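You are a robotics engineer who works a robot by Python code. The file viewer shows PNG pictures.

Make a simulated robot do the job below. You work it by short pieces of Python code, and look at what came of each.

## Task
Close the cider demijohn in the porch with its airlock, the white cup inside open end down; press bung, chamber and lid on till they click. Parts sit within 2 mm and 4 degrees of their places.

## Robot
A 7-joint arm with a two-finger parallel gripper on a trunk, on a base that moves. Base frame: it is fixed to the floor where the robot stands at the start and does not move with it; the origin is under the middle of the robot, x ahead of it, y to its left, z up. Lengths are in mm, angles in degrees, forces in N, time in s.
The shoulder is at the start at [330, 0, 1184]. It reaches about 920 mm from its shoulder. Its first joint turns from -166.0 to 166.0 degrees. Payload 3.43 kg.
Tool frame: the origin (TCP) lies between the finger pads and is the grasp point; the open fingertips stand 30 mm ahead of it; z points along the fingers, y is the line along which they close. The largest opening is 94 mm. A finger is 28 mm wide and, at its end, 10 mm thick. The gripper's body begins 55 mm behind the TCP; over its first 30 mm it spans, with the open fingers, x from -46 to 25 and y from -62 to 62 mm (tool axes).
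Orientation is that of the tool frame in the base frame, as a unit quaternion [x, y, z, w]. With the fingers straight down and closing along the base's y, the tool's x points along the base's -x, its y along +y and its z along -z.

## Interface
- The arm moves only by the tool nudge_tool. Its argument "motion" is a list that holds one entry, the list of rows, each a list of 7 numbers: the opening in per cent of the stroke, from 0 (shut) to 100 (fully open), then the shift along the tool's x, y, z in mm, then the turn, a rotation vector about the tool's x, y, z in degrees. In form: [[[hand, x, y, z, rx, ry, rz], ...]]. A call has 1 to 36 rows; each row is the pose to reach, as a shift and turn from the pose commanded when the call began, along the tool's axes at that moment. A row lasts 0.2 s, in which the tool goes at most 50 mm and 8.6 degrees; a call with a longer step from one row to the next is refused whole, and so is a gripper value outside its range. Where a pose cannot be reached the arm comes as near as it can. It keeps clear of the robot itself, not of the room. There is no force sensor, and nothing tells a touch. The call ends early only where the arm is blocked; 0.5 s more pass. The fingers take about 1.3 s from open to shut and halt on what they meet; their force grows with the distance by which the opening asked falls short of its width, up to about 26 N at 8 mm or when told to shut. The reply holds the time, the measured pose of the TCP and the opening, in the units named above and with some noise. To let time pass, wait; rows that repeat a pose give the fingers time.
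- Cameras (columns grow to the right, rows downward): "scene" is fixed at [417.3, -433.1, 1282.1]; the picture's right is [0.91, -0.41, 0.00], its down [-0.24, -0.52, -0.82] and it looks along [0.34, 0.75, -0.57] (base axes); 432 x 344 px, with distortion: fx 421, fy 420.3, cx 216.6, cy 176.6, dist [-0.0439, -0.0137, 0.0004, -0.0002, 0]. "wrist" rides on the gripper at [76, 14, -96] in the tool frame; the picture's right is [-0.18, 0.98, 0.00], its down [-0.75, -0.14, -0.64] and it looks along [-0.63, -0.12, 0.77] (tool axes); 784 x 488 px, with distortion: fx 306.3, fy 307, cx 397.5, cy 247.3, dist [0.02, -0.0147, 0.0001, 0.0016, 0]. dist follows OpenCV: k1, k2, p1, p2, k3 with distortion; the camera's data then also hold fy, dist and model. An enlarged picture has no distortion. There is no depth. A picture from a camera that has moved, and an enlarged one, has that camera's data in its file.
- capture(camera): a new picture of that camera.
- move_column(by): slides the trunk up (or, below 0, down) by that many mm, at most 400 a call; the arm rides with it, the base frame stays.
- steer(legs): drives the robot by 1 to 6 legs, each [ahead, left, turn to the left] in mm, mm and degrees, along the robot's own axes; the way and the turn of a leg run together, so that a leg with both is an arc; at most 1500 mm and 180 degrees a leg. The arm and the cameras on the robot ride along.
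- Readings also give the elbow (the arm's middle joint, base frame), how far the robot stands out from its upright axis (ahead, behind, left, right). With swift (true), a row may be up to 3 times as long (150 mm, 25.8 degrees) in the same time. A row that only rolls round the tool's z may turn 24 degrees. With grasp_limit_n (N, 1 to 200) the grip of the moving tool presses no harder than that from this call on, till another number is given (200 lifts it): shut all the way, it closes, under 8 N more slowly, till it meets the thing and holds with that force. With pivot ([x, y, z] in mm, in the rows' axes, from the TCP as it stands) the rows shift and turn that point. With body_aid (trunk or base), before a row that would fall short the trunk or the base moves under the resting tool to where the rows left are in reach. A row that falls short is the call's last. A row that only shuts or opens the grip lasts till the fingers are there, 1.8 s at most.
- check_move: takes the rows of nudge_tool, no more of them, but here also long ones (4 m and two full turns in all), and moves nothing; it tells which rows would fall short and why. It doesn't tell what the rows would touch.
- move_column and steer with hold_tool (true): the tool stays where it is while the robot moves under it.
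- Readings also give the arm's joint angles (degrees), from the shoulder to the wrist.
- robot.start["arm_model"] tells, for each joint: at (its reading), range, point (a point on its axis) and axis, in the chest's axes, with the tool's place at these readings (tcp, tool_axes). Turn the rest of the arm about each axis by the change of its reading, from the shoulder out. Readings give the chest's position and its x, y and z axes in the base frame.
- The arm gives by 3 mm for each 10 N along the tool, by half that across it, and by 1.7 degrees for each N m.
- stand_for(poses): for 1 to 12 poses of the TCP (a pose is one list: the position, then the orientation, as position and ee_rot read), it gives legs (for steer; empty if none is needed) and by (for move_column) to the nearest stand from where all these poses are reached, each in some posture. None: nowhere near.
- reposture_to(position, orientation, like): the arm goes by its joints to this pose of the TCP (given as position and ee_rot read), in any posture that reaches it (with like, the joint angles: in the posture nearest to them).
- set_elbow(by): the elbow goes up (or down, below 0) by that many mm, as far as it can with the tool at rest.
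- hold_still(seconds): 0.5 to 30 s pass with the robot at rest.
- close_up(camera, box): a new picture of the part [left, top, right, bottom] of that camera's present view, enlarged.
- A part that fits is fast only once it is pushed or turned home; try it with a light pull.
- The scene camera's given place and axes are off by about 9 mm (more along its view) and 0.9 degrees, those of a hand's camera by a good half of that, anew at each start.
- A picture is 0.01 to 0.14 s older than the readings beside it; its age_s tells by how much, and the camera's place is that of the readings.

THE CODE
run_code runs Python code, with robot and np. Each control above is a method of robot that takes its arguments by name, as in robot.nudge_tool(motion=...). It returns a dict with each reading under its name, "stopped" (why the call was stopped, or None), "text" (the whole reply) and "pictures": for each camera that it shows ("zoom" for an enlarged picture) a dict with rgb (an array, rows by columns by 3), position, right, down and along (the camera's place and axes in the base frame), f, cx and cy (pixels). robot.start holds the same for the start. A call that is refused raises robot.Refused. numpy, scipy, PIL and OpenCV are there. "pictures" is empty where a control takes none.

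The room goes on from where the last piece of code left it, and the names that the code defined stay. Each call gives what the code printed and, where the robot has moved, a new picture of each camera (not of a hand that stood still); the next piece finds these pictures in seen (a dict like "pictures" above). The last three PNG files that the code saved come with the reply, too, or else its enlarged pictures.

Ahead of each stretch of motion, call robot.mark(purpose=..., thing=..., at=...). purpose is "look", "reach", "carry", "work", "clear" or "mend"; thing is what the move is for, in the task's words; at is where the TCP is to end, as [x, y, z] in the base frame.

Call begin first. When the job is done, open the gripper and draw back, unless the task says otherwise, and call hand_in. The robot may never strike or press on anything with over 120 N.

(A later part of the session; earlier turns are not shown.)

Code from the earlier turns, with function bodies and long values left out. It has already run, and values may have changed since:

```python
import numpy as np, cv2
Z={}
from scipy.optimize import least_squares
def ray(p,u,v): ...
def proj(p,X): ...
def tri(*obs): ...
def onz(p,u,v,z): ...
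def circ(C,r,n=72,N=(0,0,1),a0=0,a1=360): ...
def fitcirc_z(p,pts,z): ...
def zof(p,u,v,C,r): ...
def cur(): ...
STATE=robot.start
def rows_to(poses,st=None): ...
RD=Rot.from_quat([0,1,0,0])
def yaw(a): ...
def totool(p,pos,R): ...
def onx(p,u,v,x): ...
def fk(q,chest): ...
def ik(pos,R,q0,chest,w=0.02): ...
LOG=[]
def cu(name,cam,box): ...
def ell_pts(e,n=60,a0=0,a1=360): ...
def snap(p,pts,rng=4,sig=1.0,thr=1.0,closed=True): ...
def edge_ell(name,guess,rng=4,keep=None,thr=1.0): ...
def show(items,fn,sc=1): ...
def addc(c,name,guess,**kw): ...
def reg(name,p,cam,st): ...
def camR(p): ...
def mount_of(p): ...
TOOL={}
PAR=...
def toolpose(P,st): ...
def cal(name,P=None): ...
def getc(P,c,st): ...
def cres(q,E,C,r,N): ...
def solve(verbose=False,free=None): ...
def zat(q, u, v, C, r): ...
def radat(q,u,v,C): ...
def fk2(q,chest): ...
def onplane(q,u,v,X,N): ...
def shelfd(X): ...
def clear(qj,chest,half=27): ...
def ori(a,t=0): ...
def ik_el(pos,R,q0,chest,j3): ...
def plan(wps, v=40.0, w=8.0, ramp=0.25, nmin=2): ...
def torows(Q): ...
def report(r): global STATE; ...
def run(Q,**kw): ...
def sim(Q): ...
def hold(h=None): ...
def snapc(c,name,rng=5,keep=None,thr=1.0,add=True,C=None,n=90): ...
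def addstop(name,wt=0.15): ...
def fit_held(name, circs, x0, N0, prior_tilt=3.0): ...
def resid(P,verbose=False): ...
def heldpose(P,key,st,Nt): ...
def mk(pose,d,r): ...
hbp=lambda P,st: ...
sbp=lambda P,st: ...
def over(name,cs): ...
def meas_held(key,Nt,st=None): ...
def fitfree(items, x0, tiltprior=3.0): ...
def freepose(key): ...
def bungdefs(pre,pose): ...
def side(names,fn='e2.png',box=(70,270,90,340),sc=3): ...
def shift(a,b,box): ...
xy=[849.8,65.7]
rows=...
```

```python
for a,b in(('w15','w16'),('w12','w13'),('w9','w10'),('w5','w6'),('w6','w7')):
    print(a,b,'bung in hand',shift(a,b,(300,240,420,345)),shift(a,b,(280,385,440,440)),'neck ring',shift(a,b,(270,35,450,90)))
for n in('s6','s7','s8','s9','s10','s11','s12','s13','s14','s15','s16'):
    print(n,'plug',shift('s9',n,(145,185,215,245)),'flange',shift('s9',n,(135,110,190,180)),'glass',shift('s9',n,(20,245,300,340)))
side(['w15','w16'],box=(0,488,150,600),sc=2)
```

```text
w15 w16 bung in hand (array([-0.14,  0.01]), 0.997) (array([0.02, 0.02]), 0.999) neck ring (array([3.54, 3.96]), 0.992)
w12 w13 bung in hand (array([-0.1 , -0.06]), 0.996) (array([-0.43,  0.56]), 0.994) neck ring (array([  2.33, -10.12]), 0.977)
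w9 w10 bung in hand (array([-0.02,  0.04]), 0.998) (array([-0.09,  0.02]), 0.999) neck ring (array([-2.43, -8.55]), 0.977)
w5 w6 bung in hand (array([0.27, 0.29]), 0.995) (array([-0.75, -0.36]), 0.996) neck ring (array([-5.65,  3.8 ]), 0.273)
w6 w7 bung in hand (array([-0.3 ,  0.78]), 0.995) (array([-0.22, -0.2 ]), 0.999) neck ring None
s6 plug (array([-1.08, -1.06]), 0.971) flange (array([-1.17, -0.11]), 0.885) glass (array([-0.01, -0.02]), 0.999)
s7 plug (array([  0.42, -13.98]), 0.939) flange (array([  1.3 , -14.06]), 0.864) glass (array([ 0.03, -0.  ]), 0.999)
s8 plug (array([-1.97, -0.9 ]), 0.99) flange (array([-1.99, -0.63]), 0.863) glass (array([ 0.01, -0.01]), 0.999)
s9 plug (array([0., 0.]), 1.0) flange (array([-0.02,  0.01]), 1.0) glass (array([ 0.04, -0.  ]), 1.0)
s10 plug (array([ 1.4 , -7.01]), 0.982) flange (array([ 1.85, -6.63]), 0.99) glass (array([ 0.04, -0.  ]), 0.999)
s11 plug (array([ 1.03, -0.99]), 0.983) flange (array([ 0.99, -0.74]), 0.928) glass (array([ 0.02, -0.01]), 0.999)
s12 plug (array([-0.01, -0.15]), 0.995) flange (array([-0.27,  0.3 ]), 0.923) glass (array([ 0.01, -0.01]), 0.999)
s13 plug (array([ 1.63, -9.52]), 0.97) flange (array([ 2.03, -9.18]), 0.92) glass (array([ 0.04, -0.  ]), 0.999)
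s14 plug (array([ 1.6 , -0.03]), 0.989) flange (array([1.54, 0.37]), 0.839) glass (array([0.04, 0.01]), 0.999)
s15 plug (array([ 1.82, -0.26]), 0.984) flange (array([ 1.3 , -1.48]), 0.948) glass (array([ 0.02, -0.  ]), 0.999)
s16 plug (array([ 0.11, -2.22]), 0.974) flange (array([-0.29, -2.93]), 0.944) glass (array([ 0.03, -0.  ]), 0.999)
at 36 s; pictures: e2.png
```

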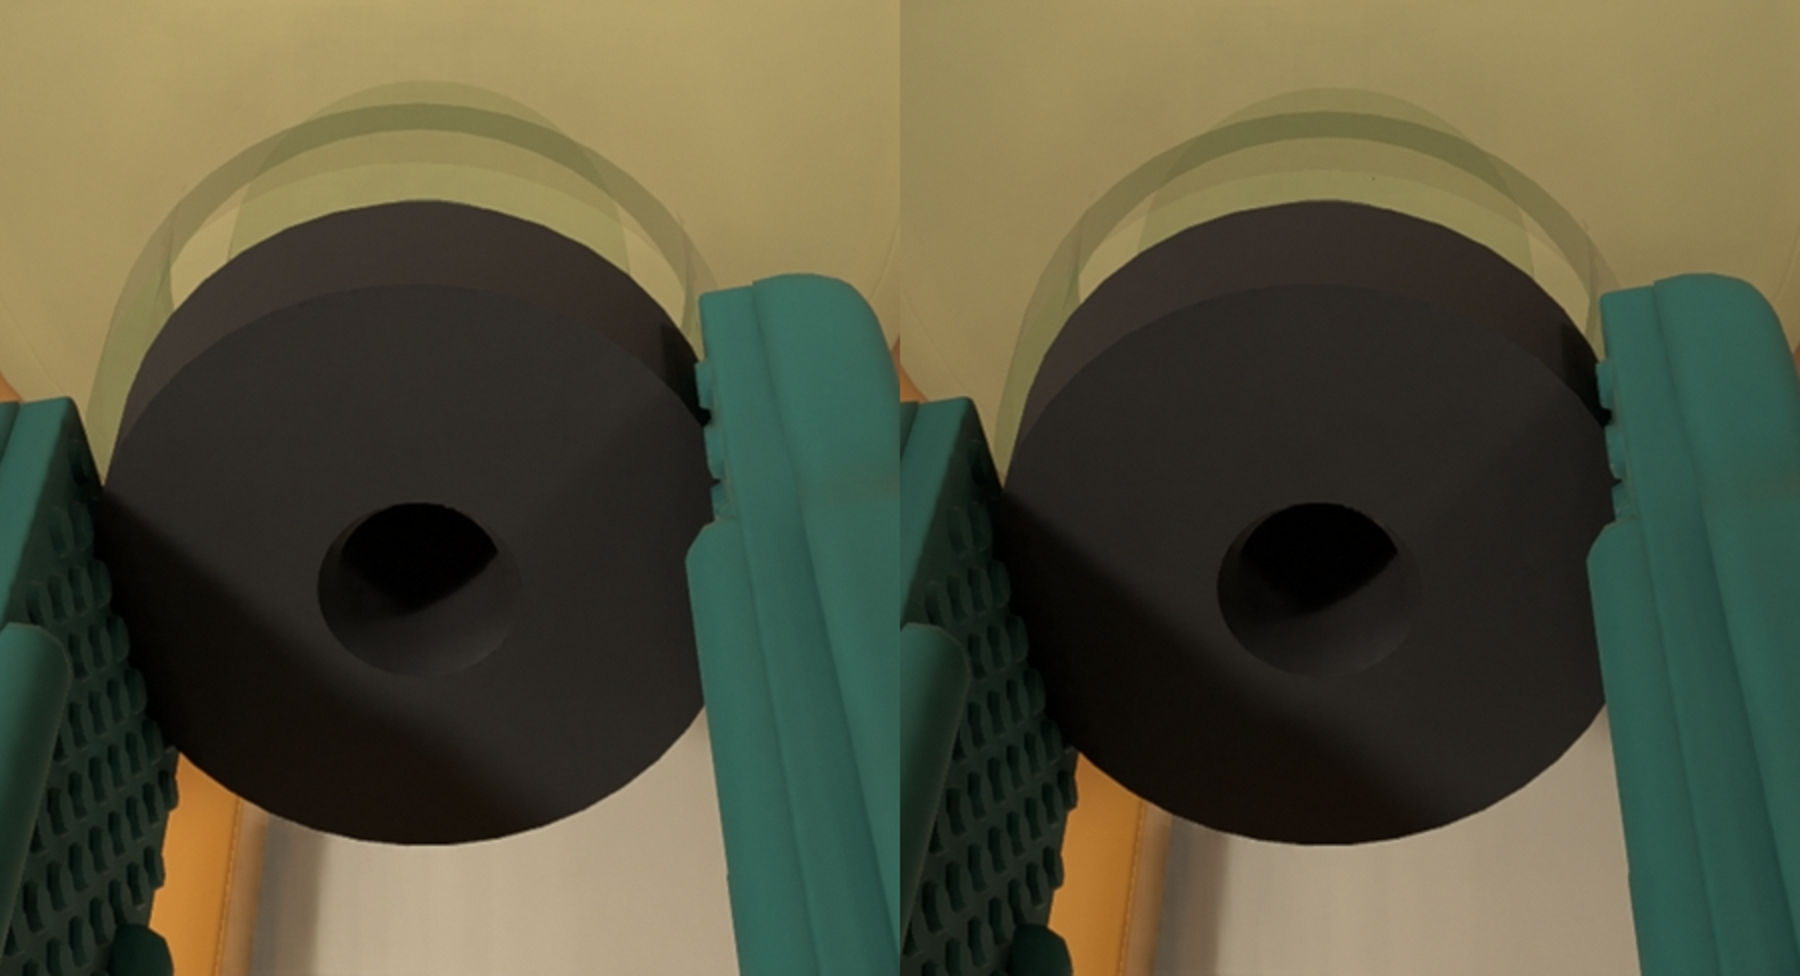

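```python
robot.mark(purpose='work',thing='bung',at=[*xy,961.2])
r=run([[*xy,z,0,0,0] for z in(956.2,957.7,959.2,960.5,961.2)])
cu('w17','wrist',[290,120,510,257]);cu('s17','scene',[284,105,356,162])
side(['s16','s17'])
print('bung',shift('s16','s17',(145,185,215,245)),'finger',shift('s16','s17',(235,100,335,205)),'in hand',shift('w16','w17',(300,240,420,345)))
```

```text
t 37.3 stopped None pos [850.4, 63.3, 961.4] cmd [849.8  65.7 961.2] err [ 0.6 -2.4  0.2] roterr [0.11 0.23 0.11] w 38.7
  q [-51.2, 81.8, 82.8, 84.7, -81.1, -96.6, -32.6] elbow [589.4, 263.1, 1135.1] chest [330.9, -0.2, 1182.7] base [0.3, 3.7, -0.1] shelf clear 60.6
bung (array([  6.79, -15.12]), 0.936) finger (array([  7.84, -16.82]), 0.982) in hand (array([0.03, 0.01]), 0.997)
at 37 s; pictures: scene, wrist, w17.png, s17.png, e2.png
```

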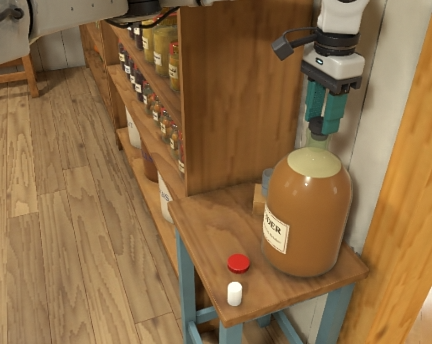

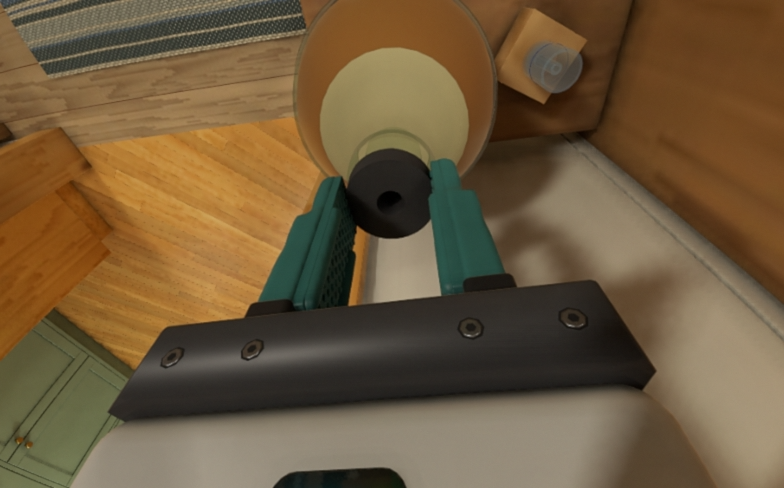

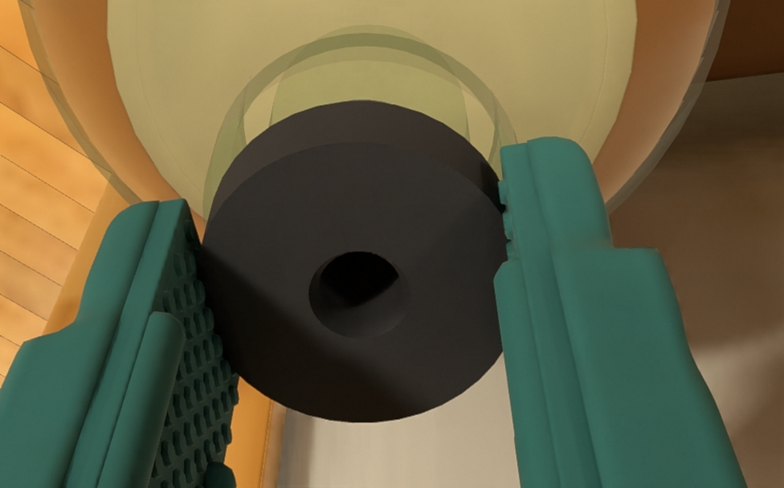

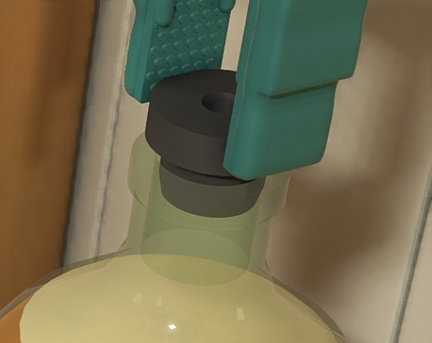

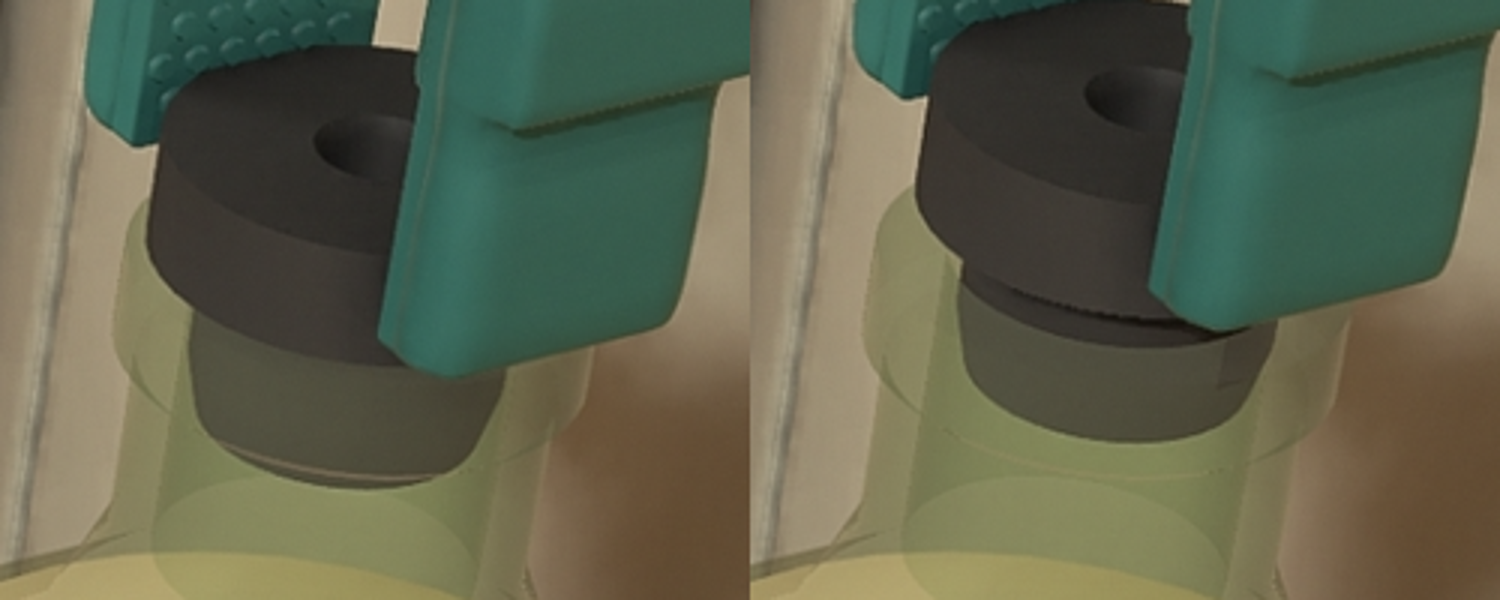

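```python
addstop('w17');PAR['d%s'%STATE['time_s']]=np.zeros(6)
def fit_inhand_bung(name):
    t,R=toolpose(PAR,Z[name]['state']);x0=np.array([-.3,0,22.6]);C=t+R.apply(x0);Nz=R.apply([0,0,-1])
    Et=snapc('t',name,rng=8,add=False,C=(C,20.95,Nz),keep=lambda u,v:250<u<470,thr=.5);Eh=snapc('h',name,rng=8,add=False,C=(C,6.55,Nz),thr=.5)
    Ef=snapc('f',name,rng=8,add=False,C=(C-12*Nz,20.95,Nz),keep=lambda u,v:v<160)
    return fit_held(name,[(Et,0,20.95),(Eh,0,6.55),(Ef,12,20.95)],x0,np.array([0,0,-1.]))
x,c=fit_inhand_bung('w17');print(x,c)
NK=PAR['neck'][:3].copy();print(NK,'tool should be at',NK+[0,0,12]-RD.apply(x[:3]))
print([ (np.array(r_['position'])-c_['p']).round(1).tolist() for r_,c_ in LOG[-9:]])
```

```text
t w17 41 shift [-0.41  0.06  0.17] med 0.11
h w17 65 shift [-0.5   0.1   0.45] med 0.14
f w17 23 shift [-0.34  0.04  0.05] med 0.15
[ 0.11  0.07 22.36  0.04  0.04] 3.4089945299746933
[849.95  65.31 919.82] tool should be at [850.06  65.24 954.19]
[[0.2, 0.9, 12.7], [1.6, -0.1, 0.2], [1.7, 0.2, 12.5], [0.7, 0.4, 2.4], [0.1, -1.1, 0.0], [1.3, -0.7, 17.8], [0.8, 1.1, 0.7], [0.5, -1.1, 0.4], [0.6, -2.4, 0.2]]
at 37 s; pictures: none, as the robot has not moved
```

```python
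xy=[849.3,65.7]
robot.mark(purpose='mend',thing='bung',at=[*xy,952.8])
zs=[963,968,973,975,975,972,966,960,954,948,944,943,943,943,943,945.5,948.5,950.7,952,952.6,952.8]
r=run([[*xy,z,0,0,0] for z in zs],grasp_limit_n=200)
cu('w18','wrist',[290,120,510,257]);cu('s18','scene',[284,105,356,162])
print('bung',shift('s9','s18',(145,185,215,245)),'in hand',shift('w17','w18',(300,240,420,345)))
side(['s9','s18'])
```

```text
t 41.5 stopped None pos [849.9, 64.9, 954.6] cmd [849.3  65.7 952.8] err [ 0.6 -0.8  1.8] roterr [0.11 0.11 0.  ] w 38.3
  q [-51.4, 81.0, 83.2, 84.7, -80.3, -96.0, -32.3] elbow [587.0, 263.2, 1134.7] chest [329.8, 0.1, 1185.2] base [0.3, 3.7, -0.1] shelf clear 61.3
bung (array([ 0.05, -0.14]), 0.996) in hand (array([-0.03,  0.19]), 0.996)
at 42 s; pictures: scene, wrist, w18.png, s18.png, e2.png
```

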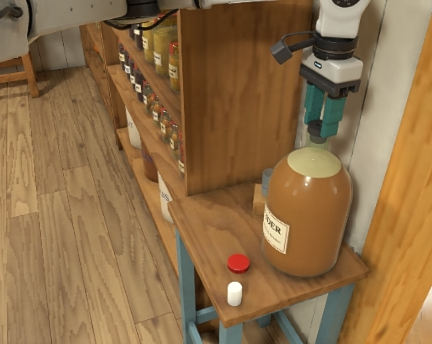

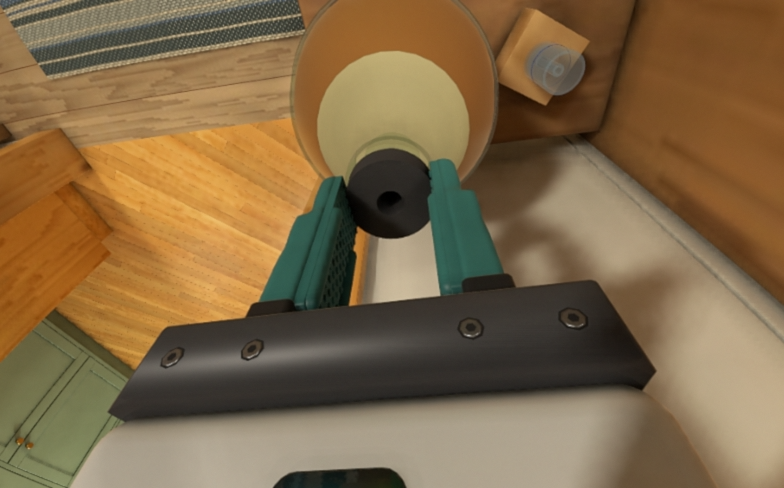

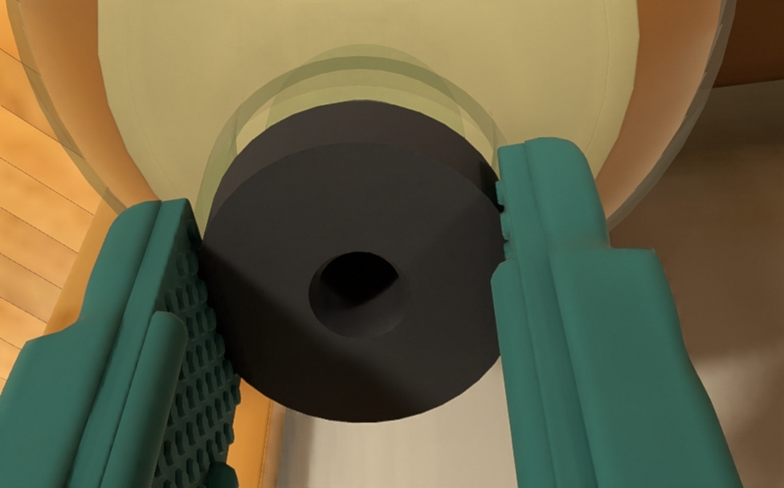

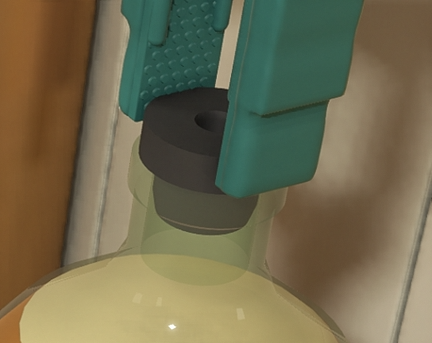

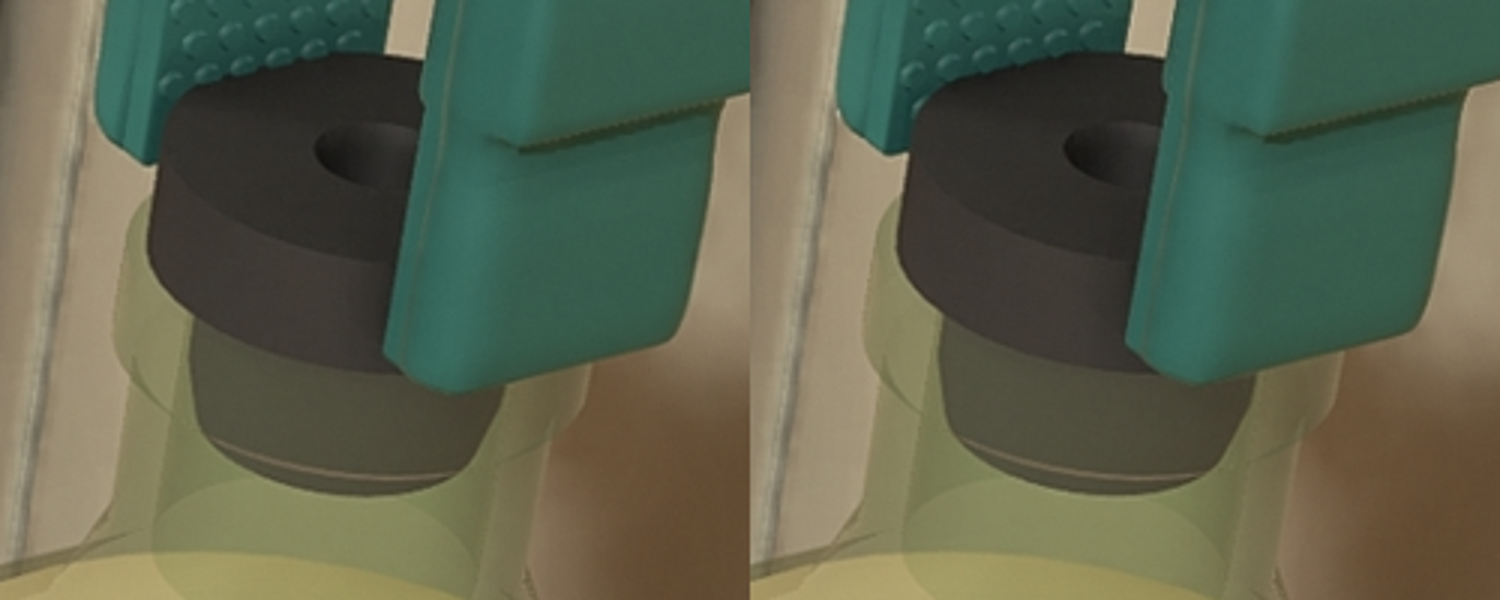

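```python
robot.mark(purpose='work',thing='bung',at=[852.3,65.7,953.2])
rows=[[849.3,65.7,z,0,0,0] for z in(953,953.2,953.2,953.2)]+[[x,65.7,953.2,0,0,0] for x in(850,851,852,852.3)]
r=run(rows,grasp_limit_n=1)
cu('w19','wrist',[290,120,510,257]);cu('s19','scene',[284,105,356,162])
print('bung',shift('s9','s19',(145,185,215,245)),'finger',shift('s18','s19',(235,100,335,205)),'in hand',shift('w18','w19',(300,240,420,345)))
side(['s18','s19'])
```

```text
t 43.2 stopped None pos [852.3, 66.4, 953.9] cmd [852.3  65.7 953.2] err [0.  0.7 0.7] roterr [0.   0.23 0.  ] w 38.8
  q [-51.1, 80.9, 83.1, 84.1, -80.3, -96.0, -31.9] elbow [589.8, 261.8, 1130.6] chest [329.8, 0.2, 1185.3] base [0.3, 3.7, -0.1] shelf clear 61.3
bung (array([ 2.87, -0.99]), 0.977) finger (array([5.39, 1.37]), 0.98) in hand (array([-1.34, -2.38]), 0.989)
at 43 s; pictures: scene, wrist, w19.png, s19.png, e2.png
```

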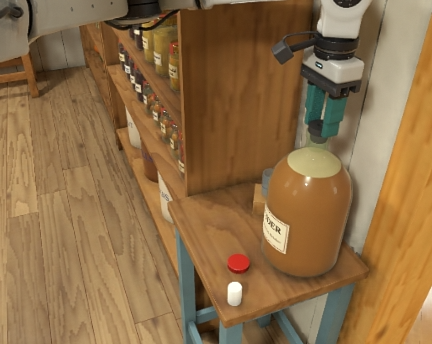

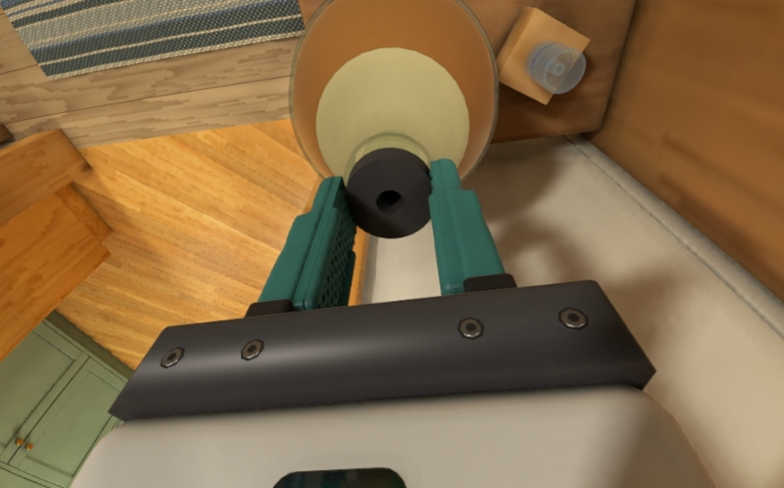

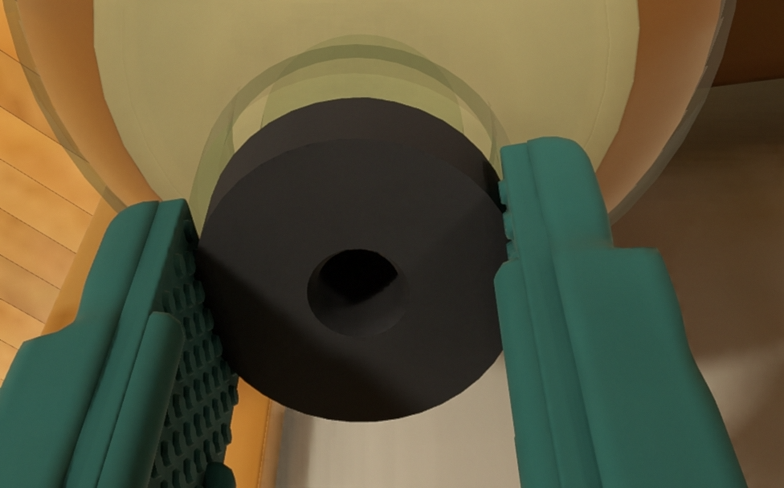

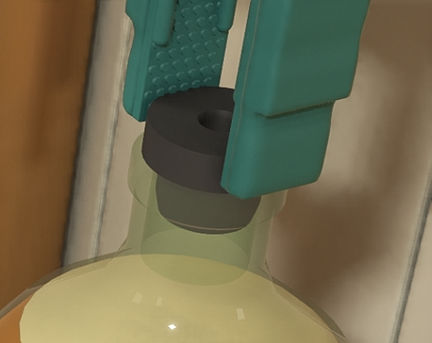

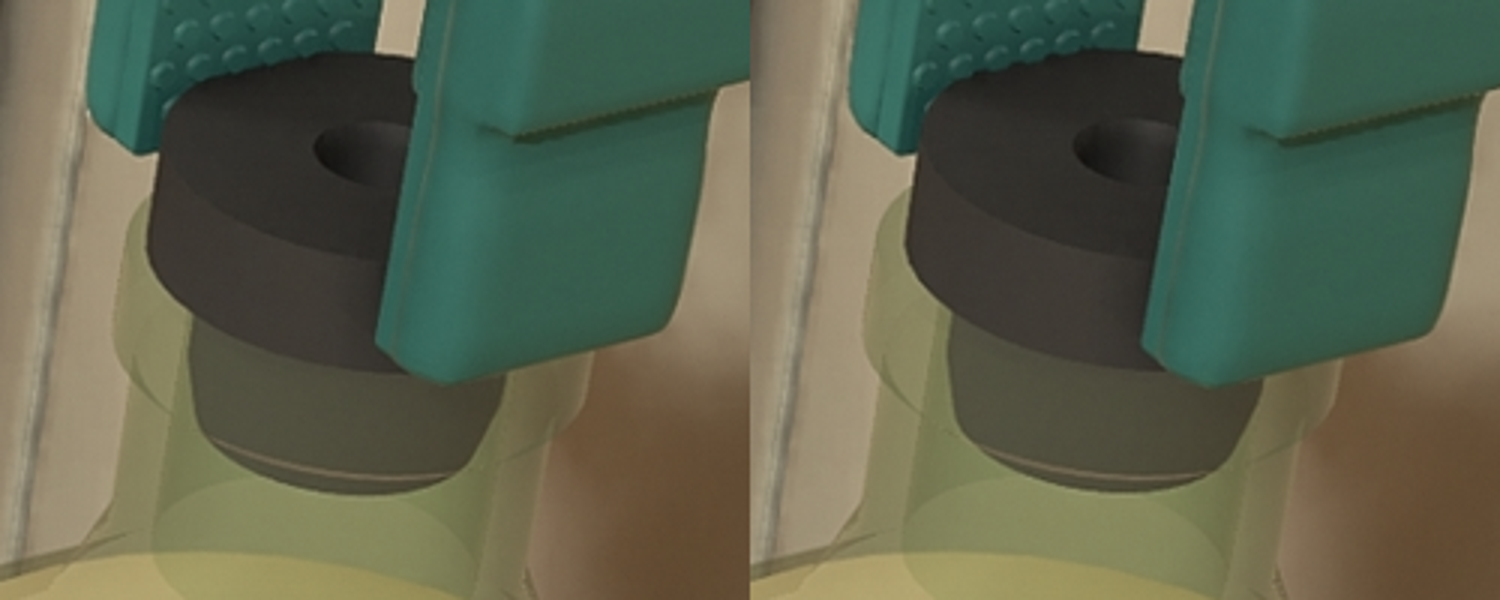

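```python
robot.mark(purpose='mend',thing='bung',at=[849.3,65.7,966])
rows=[[852.3,65.7,953.2,0,0,51],[851.5,65.7,958,0,0,51],[850,65.7,964,0,0,51],[849.3,65.7,966,0,0,51]]
r=run(rows,grasp_limit_n=200)
cu('w20','wrist',[290,120,510,257]);cu('s20','scene',[284,105,356,162])
print('bung',shift('s9','s20',(145,185,215,245)),shift('s19','s20',(145,185,215,245)))
side(['s19','s20'])
```

```text
t 44.8 stopped None pos [851.1, 65.1, 964.9] cmd [849.3  65.7 966. ] err [ 1.8 -0.6 -1.1] roterr [-0.11  0.11  0.  ] w 47.8
  q [-51.2, 81.5, 82.1, 84.8, -80.9, -97.0, -32.4] elbow [589.9, 266.8, 1137.5] chest [329.9, 0.2, 1185.2] base [0.3, 3.7, -0.1] shelf clear 60.9
bung (array([ 3.2 , -0.92]), 0.977) (array([0.26, 0.04]), 0.996)
at 45 s; pictures: scene, wrist, w20.png, s20.png, e2.png
```

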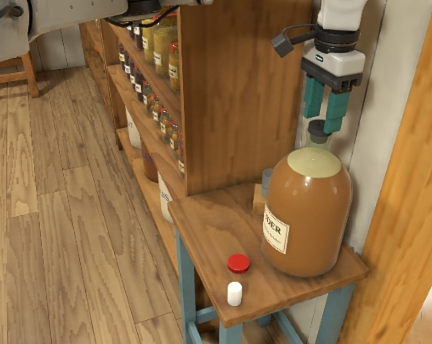

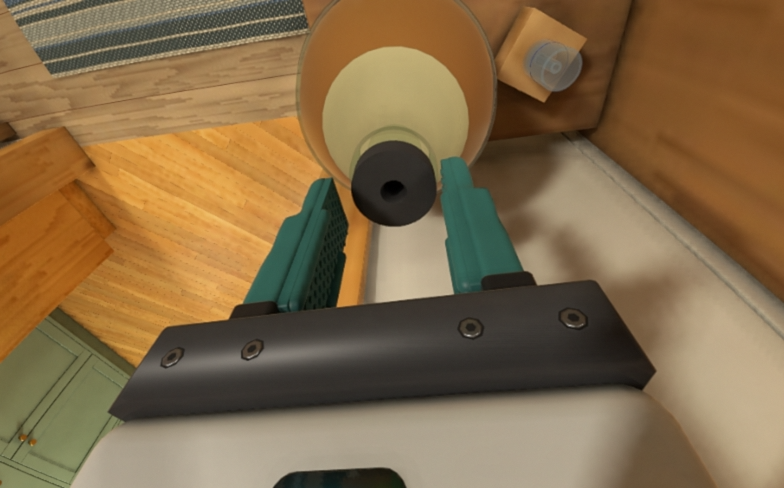

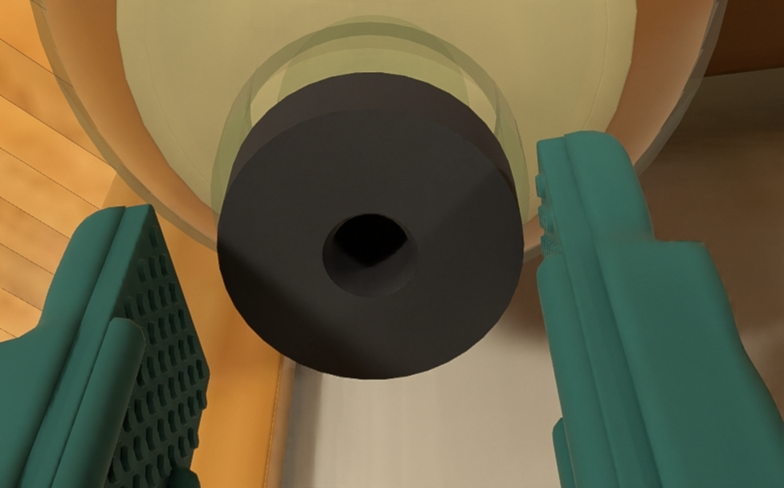

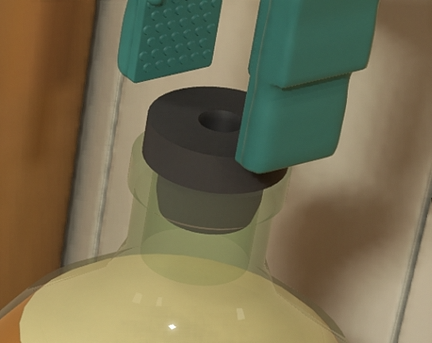

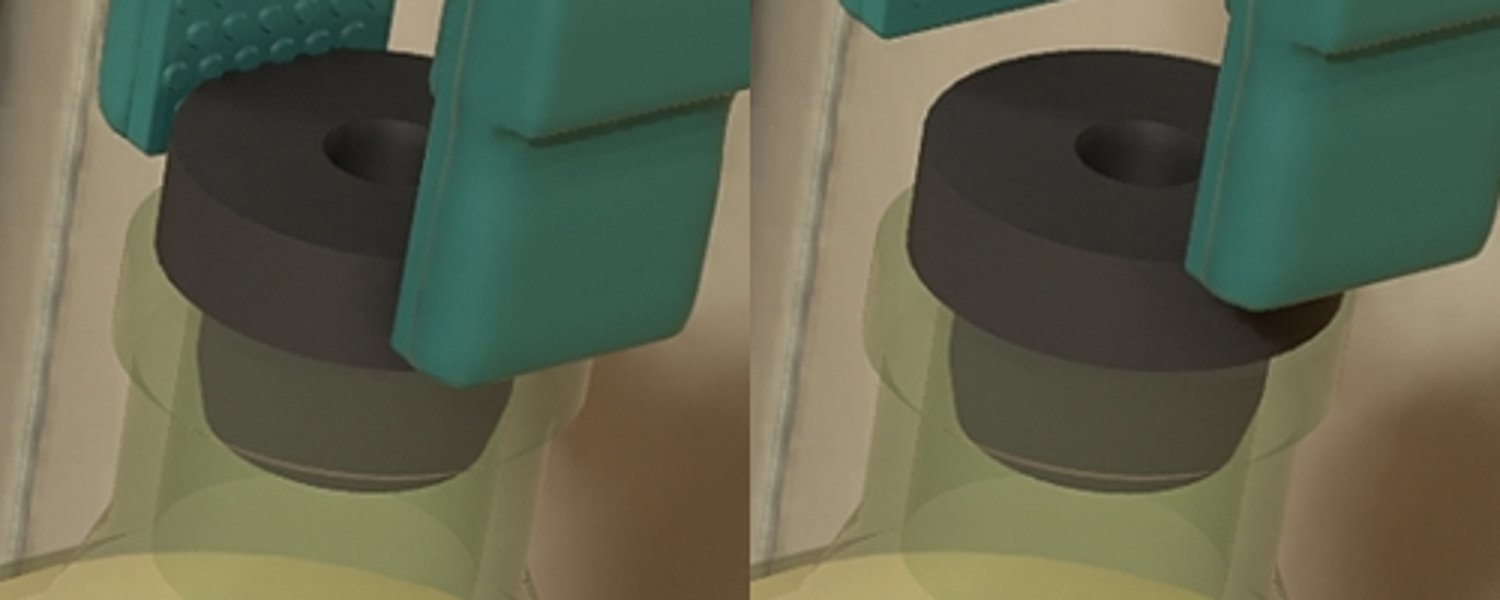

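```python
import io,contextlib
def seat(n):
    C0=NK+[0,0,12];Nz=(0,0,1)
    with contextlib.redirect_stdout(io.StringIO()):
        Ef=snapc('f',n,rng=5,add=False,C=(C0-[0,0,12],20.95,Nz),keep=lambda u,v:u<205 and v>156,thr=.5,n=240)
        Eb=snapc('b',n,rng=4,add=False,C=(C0-[0,0,30],13.78,Nz),keep=lambda u,v:v>216 ,thr=.5,n=200)
    q=cal(n)
    s=least_squares(lambda x:np.r_[cres(q,Ef,NK+[x[0],x[1],0],20.95,Nz),cres(q,Eb,NK+[x[0],x[1],-18],13.78,Nz)],[0,0],loss='soft_l1',f_scale=.2)
    return s.x,np.median(np.abs(s.fun)).round(2)
for n in('s6','s8','s9','s11','s12','s14','s15','s18','s19','s20'):print(n,seat(n))
```

```text
s6 (array([-0.11,  0.77]), np.float64(0.09))
s8 (array([-0.37,  0.65]), np.float64(0.06))
s9 (array([-0.15, -0.11]), np.float64(0.05))
s11 (array([0.53, 0.33]), np.float64(0.06))
s12 (array([-0.11,  0.1 ]), np.float64(0.06))
s14 (array([ 0.35, -0.11]), np.float64(0.04))
s15 (array([0.45, 0.03]), np.float64(0.05))
s18 (array([-0.09,  0.05]), np.float64(0.06))
s19 (array([1. , 0.1]), np.float64(0.07))
s20 (array([ 1.08, -0.08]), np.float64(0.05))
at 45 s; pictures: none, as the robot has not moved
```

```python
for k in range(9,21):
    n='w%d'%k
    if Z[n]['state']['time_s'] not in TOOL:addstop(n)
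def state(k):
    w,s='w%d'%k,'s%d'%k;st=Z[w]['state'];key='d%s'%st['time_s'];PAR.setdefault(key,np.zeros(6));Nz=(0,0,1)
    dz={7:4.9,10:2.4,13:3.3,16:.8,17:6.5}.get(k,0);X=NK+[0,0,12+dz]
    t,R=toolpose(PAR,st)
    # coarse: bung hole in wrist picture fixes the hand offset
    for it in range(3):
        rng=[9,4,3][it]
        with contextlib.redirect_stdout(io.StringIO()):
            q0=cal(s);v0=proj(q0,X-[0,0,12])[0,1];v1=proj(q0,X-[0,0,30])[0,1]
            obs=[(s,snapc('f',s,rng=min(rng,5),add=False,C=(X-[0,0,12],20.95,Nz),keep=lambda u,v:u<200 and v>v0,thr=.5,n=200),12,20.95),
                 (s,snapc('b',s,rng=min(rng,5),add=False,C=(X-[0,0,30],13.78,Nz),keep=lambda u,v:v>v1+6,thr=.5,n=160),30,13.78),
                 (w,snapc('t',w,rng=rng+3*(it==0),add=False,C=(X,20.95,Nz),keep=lambda u,v:260<u<470 and v>330,thr=.5,n=160),0,20.95),
                 (w,snapc('f',w,rng=rng+3*(it==0),add=False,C=(X-[0,0,12],20.95,Nz),keep=lambda u,v:v<150,n=160),12,20.95)]
        if it==2:
            with contextlib.redirect_stdout(io.StringIO()):
                En=snapc('neck_o',w,rng=7,add=False,keep=lambda u,v:v<proj(cal(w),NK)[0,1]-110 and 300<u<430,thr=.4,n=240)
        else:En=None
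        def f(x):
            P=dict(PAR);P[key]=np.r_[x[3:6],0,0,0];qs={w:cal(w,P),s:q0}
            o=[cres(qs[n],E,x[:3]-[0,0,d],r,Nz)*np.sqrt(8/len(E))/.3 for n,E,d,r in obs]+[x[3:6]/1.0]
            if En is not None:o.append(cres(qs[w],En,NK,23,Nz)*np.sqrt(8/len(En))/.3)
            else:o.append((x[:2]-NK[:2])/1.)
            return np.concatenate(o)
        so=least_squares(f,np.r_[X,PAR[key][:3]],loss='soft_l1');X=so.x[:3];PAR[key]=np.r_[so.x[3:6],0,0,0]
    t,R=toolpose(PAR,st);print(k,'bung',X-NK-[0,0,12],'hand-cmd',t-Z[w]['cmd']['p'],'cost',round(so.cost,1),len(En))
for k in(8,9,10,11,12,13,14,15,16,17,18,19,20):
    try:state(k)
    except Exception as e:print(k,repr(e))
```

```text
8 bung [-0.27  0.7  -0.07] hand-cmd [-0.85 -0.61  0.76] cost 3.7 18
9 bung [-0.05 -0.   -0.09] hand-cmd [ 0.44 -0.59 12.78] cost 4.2 28
10 bung [0.46 0.27 1.91] hand-cmd [ 0.99 -0.36  0.33] cost 6.3 27
11 bung [ 0.65  0.44 -0.1 ] hand-cmd [ 1.4   0.01 13.28] cost 4.5 27
12 bung [-0.02  0.18 -0.07] hand-cmd [ 0.79 -0.27  2.18] cost 5.1 26
13 bung [ 0.21 -0.06  3.11] hand-cmd [ 1.14 -0.54 -0.75] cost 23.9 27
14 bung [ 0.49  0.01 -0.11] hand-cmd [ 1.32 -0.48 17.98] cost 5.2 28
15 bung [ 0.54  0.11 -0.08] hand-cmd [ 0.78 -0.36  0.27] cost 4.1 27
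16 bung [-0.4  -0.19  0.91] hand-cmd [-0.16 -0.66  0.05] cost 4.9 28
17 bung [ 0.66 -0.68  6.22] hand-cmd [ 0.92 -1.15 -0.6 ] cost 4.0 28
18 bung [-0.02  0.1  -0.05] hand-cmd [ 0.69 -0.34  1.5 ] cost 3.4 28
19 bung [ 1.09  0.18 -0.08] hand-cmd [-0.38 -0.22  0.34] cost 4.4 27
20 bung [ 1.19  0.03 -0.1 ] hand-cmd [ 1.17 -1.42 -0.73] cost 3.5 24
at 45 s; pictures: none, as the robot has not moved
```

```python
robot.mark(purpose='work',thing='bung',at=[849.0,65.9,935.2])
rows=[[850.3,65.9,966,0,0,17],[850.3,65.9,966,0,0,17],[850.3,65.9,962.5,0,0,17],[850.3,65.9,960.5,0,0,17],[849.0,65.9,960.3,0,0,17]]
rows+=[[849.0,65.9,z,0,0,17] for z in(957,952,947,943,940,937.5,936,935.2,935.2,935.2,935.2)]
r=run(rows)
cu('w21','wrist',[290,120,510,257]);cu('s21','scene',[284,105,356,162])
print(seat('s21'),shift('s9','s21',(145,185,215,245)),shift('s9','s21',(20,245,300,340)))
side(['s20','s21'])
```

```text
t 48.1 stopped None pos [851.6, 65.9, 961.0] cmd [849.   65.9 935.2] err [ 2.6  0.  25.8] roterr [-0.11 -0.23  0.  ] w 15.7
  q [-51.3, 82.0, 83.0, 84.5, -81.2, -96.0, -32.3] elbow [589.7, 264.6, 1136.5] chest [329.2, -0.7, 1184.4] base [0.3, 3.7, -0.1] shelf clear 61.5
(array([ 0.98, -0.16]), np.float64(0.03)) (array([ 2.92, -0.65]), 0.977) (array([0.04, 0.02]), 0.999)
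at 48 s; pictures: scene, wrist, w21.png, s21.png, e2.png
```

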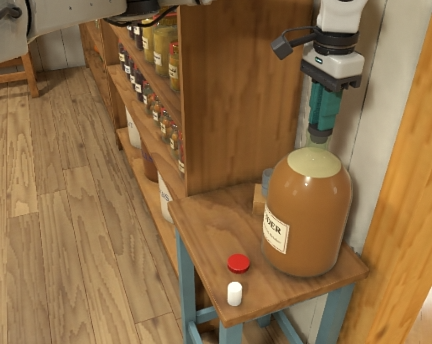

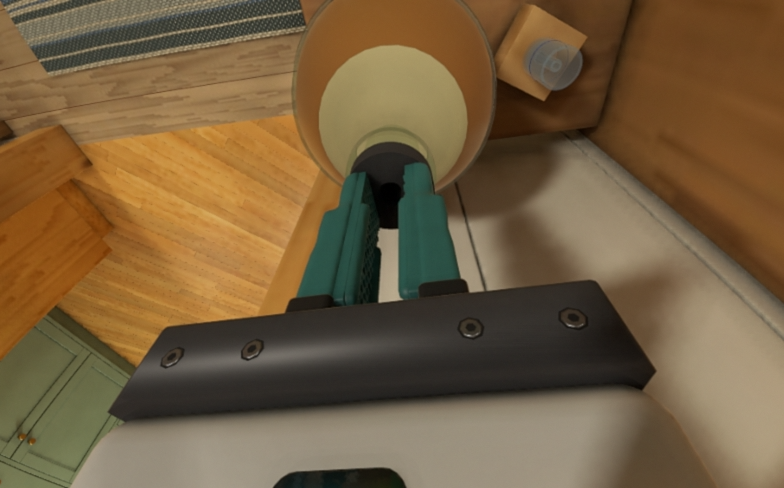

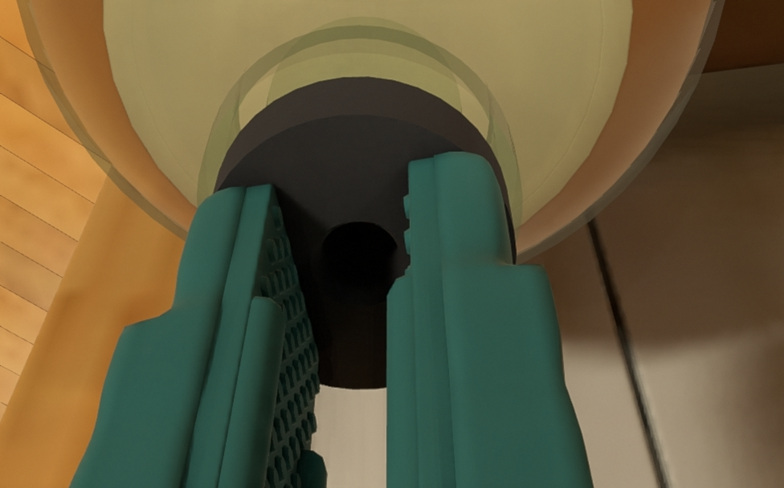

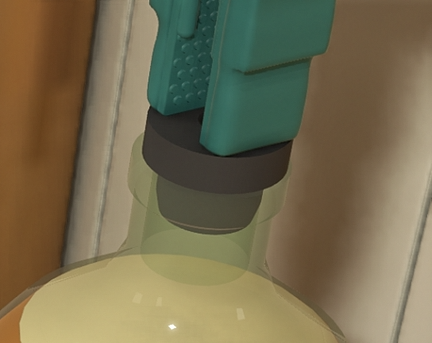

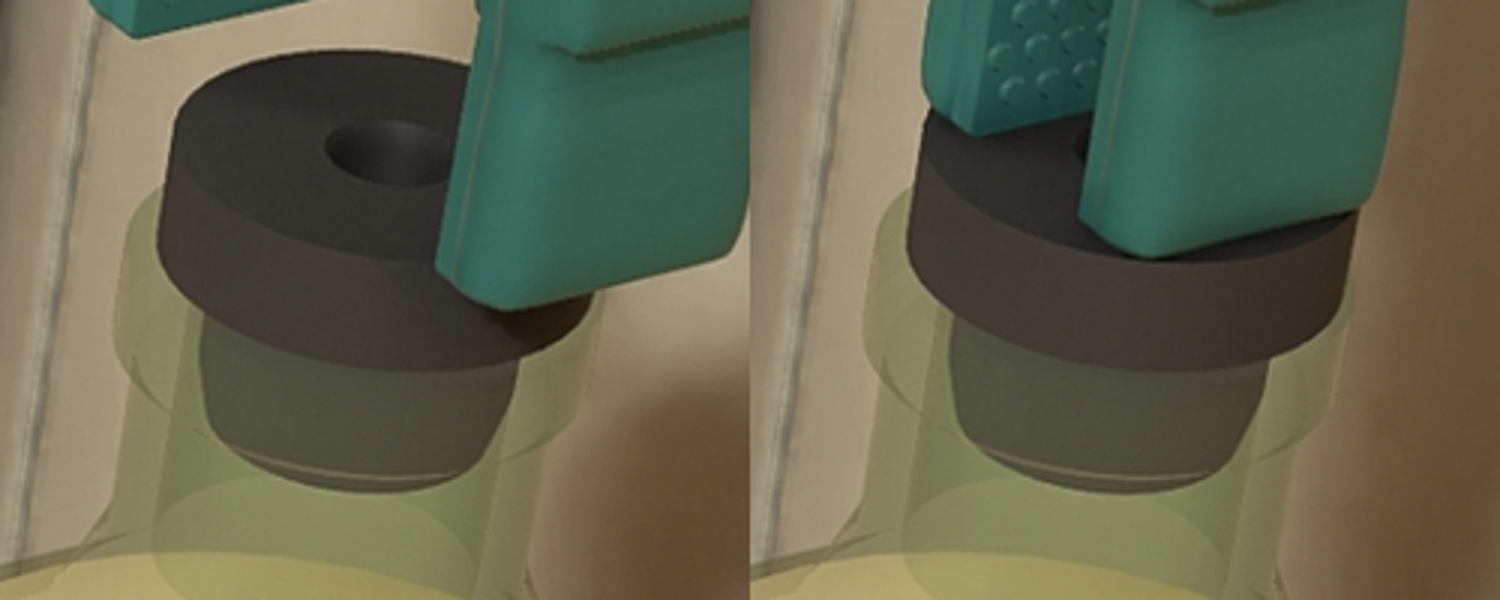

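```python
robot.mark(purpose='work',thing='bung',at=[850.3,69.7,954])
rows=[[849.3,65.9,z,0,0,17] for z in(939,946,953,959,964)]+[[850,65.9,965.5,0,0,17],[850,65.9,965.5,0,0,47],[850.3,65.9,961,0,0,47],[850.3,65.9,956,0,0,47],[850.3,66.5,954,0,0,47]]
rows+=[[850.3,y,954,0,0,47] for y in(68,69,69.7,69.7)]
r=run(rows)
cu('w22','wrist',[290,120,510,257]);cu('s22','scene',[284,105,356,162])
print(seat('s22'),shift('s21','s22',(145,185,215,245)))
side(['s21','s22'])
```

```text
t 51.6 stopped None pos [852.4, 68.1, 953.7] cmd [850.3  69.7 954. ] err [ 2.1 -1.6 -0.3] roterr [-0.11  0.   -0.11] w 44.2
  q [-51.5, 81.1, 82.9, 84.1, -80.5, -96.1, -31.5] elbow [586.5, 264.2, 1129.4] chest [329.8, 0.7, 1183.9] base [0.3, 3.7, -0.1] shelf clear 59.8
(array([0.88, 0.32]), np.float64(0.06)) (array([-1.54, -0.85]), 0.987)
at 52 s; pictures: scene, wrist, w22.png, s22.png, e2.png
```

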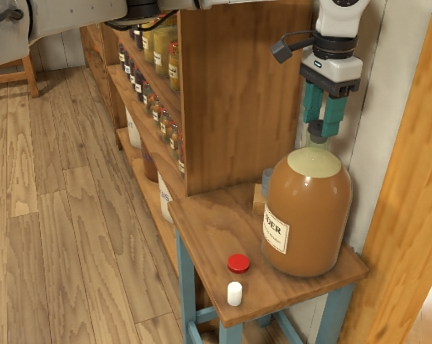

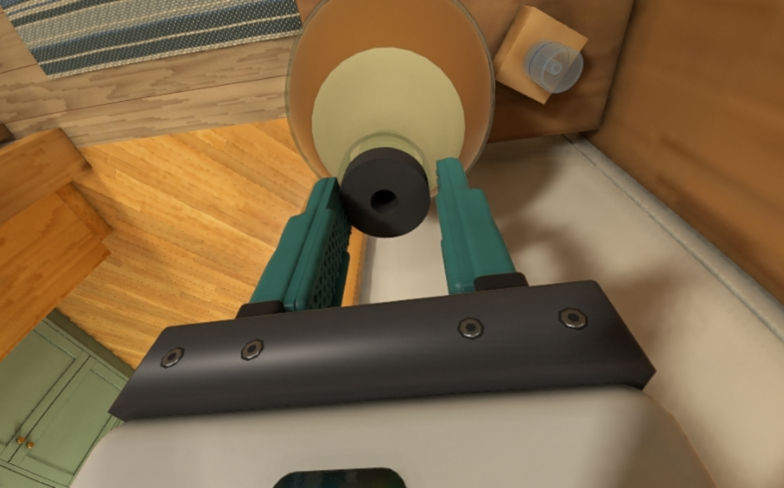

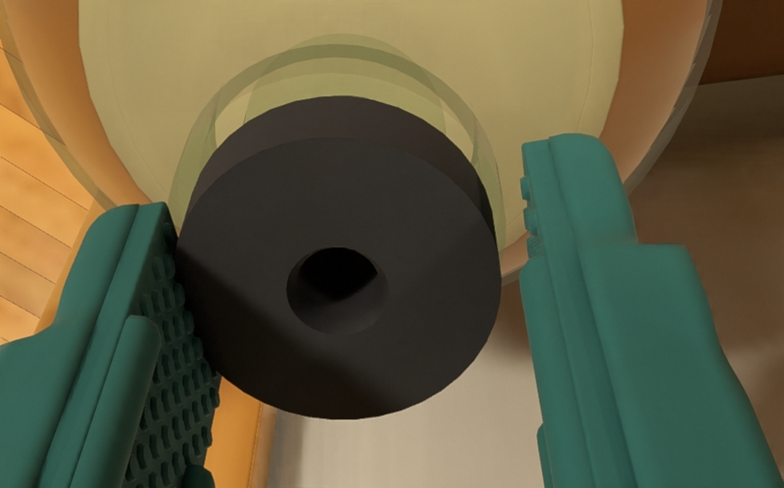

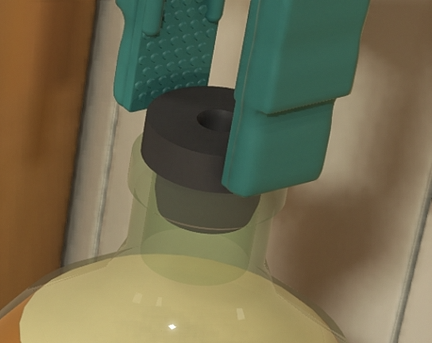

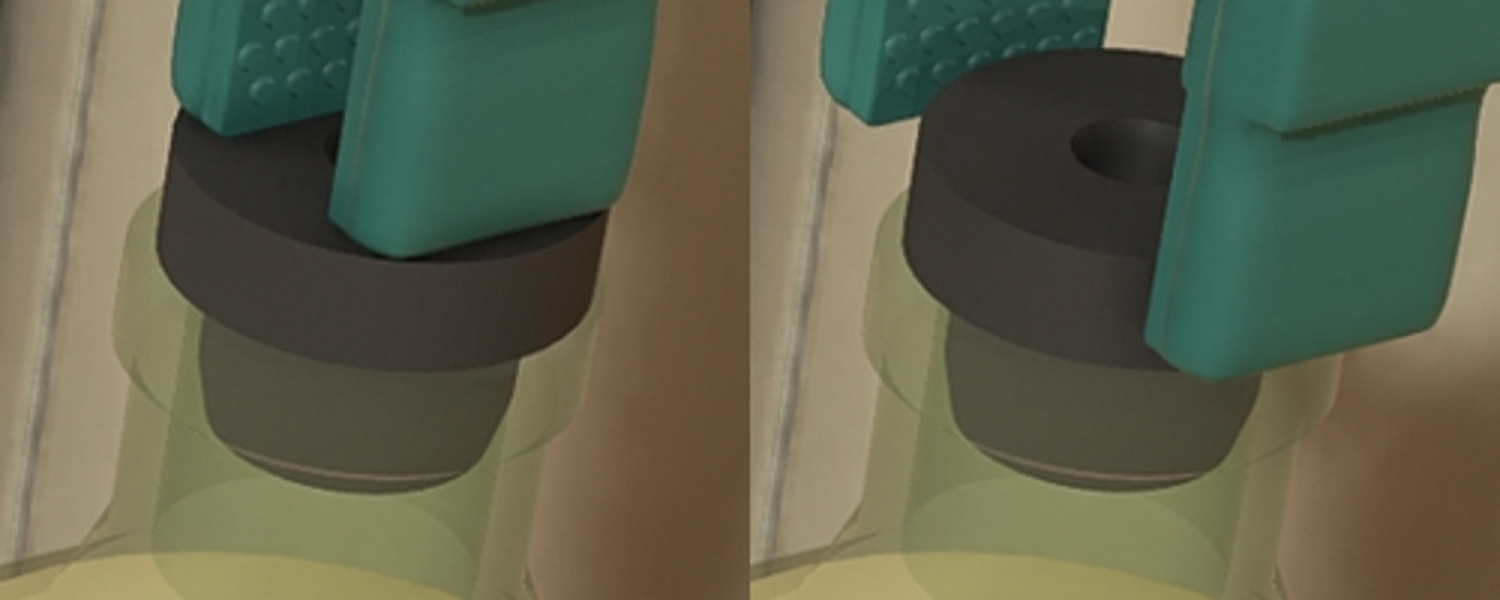

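```python
robot.mark(purpose='work',thing='bung',at=[850,66.1,957])
r=run([[850.1,67.5,954,0,0,47],[850,66.1,954,0,0,47],[850,66.1,954,0,0,47]])
cu('w23','wrist',[290,120,510,257]);cu('s23','scene',[284,105,356,162]);print(seat('s23'))
r=run([[850,66.1,954,0,0,0]]+[[850,66.1,z,0,0,0] for z in(954.3,955,956,957)],grasp_limit_n=1.5)
cu('w24','wrist',[290,120,510,257]);cu('s24','scene',[284,105,356,162])
print(shift('s23','s24',(145,185,215,245)))
side(['s23','s24'])
```

```text
t 52.5 stopped None pos [853.0, 66.4, 952.9] cmd [850.   66.1 954. ] err [ 3.   0.3 -1.1] roterr [0. 0. 0.] w 43.8
  q [-51.4, 81.5, 83.7, 84.4, -80.9, -95.5, -32.1] elbow [589.7, 263.6, 1134.6] chest [329.3, 0.6, 1186.3] base [0.3, 3.7, -0.1] shelf clear 60.5
(array([0.81, 0.31]), np.float64(0.05))
t 54.9 stopped None pos [851.0, 66.6, 957.6] cmd [850.   66.1 957. ] err [1.  0.5 0.6] roterr [-0.23  0.11  0.  ] w 38.6
  q [-51.4, 81.6, 83.3, 84.5, -81.2, -95.8, -32.0] elbow [589.6, 263.7, 1136.4] chest [329.3, 0.6, 1186.3] base [0.3, 3.7, -0.1] shelf clear 60.3
(array([-1.19, -9.01]), 0.96)
at 55 s; pictures: scene, wrist, w24.png, s24.png, e2.png
```

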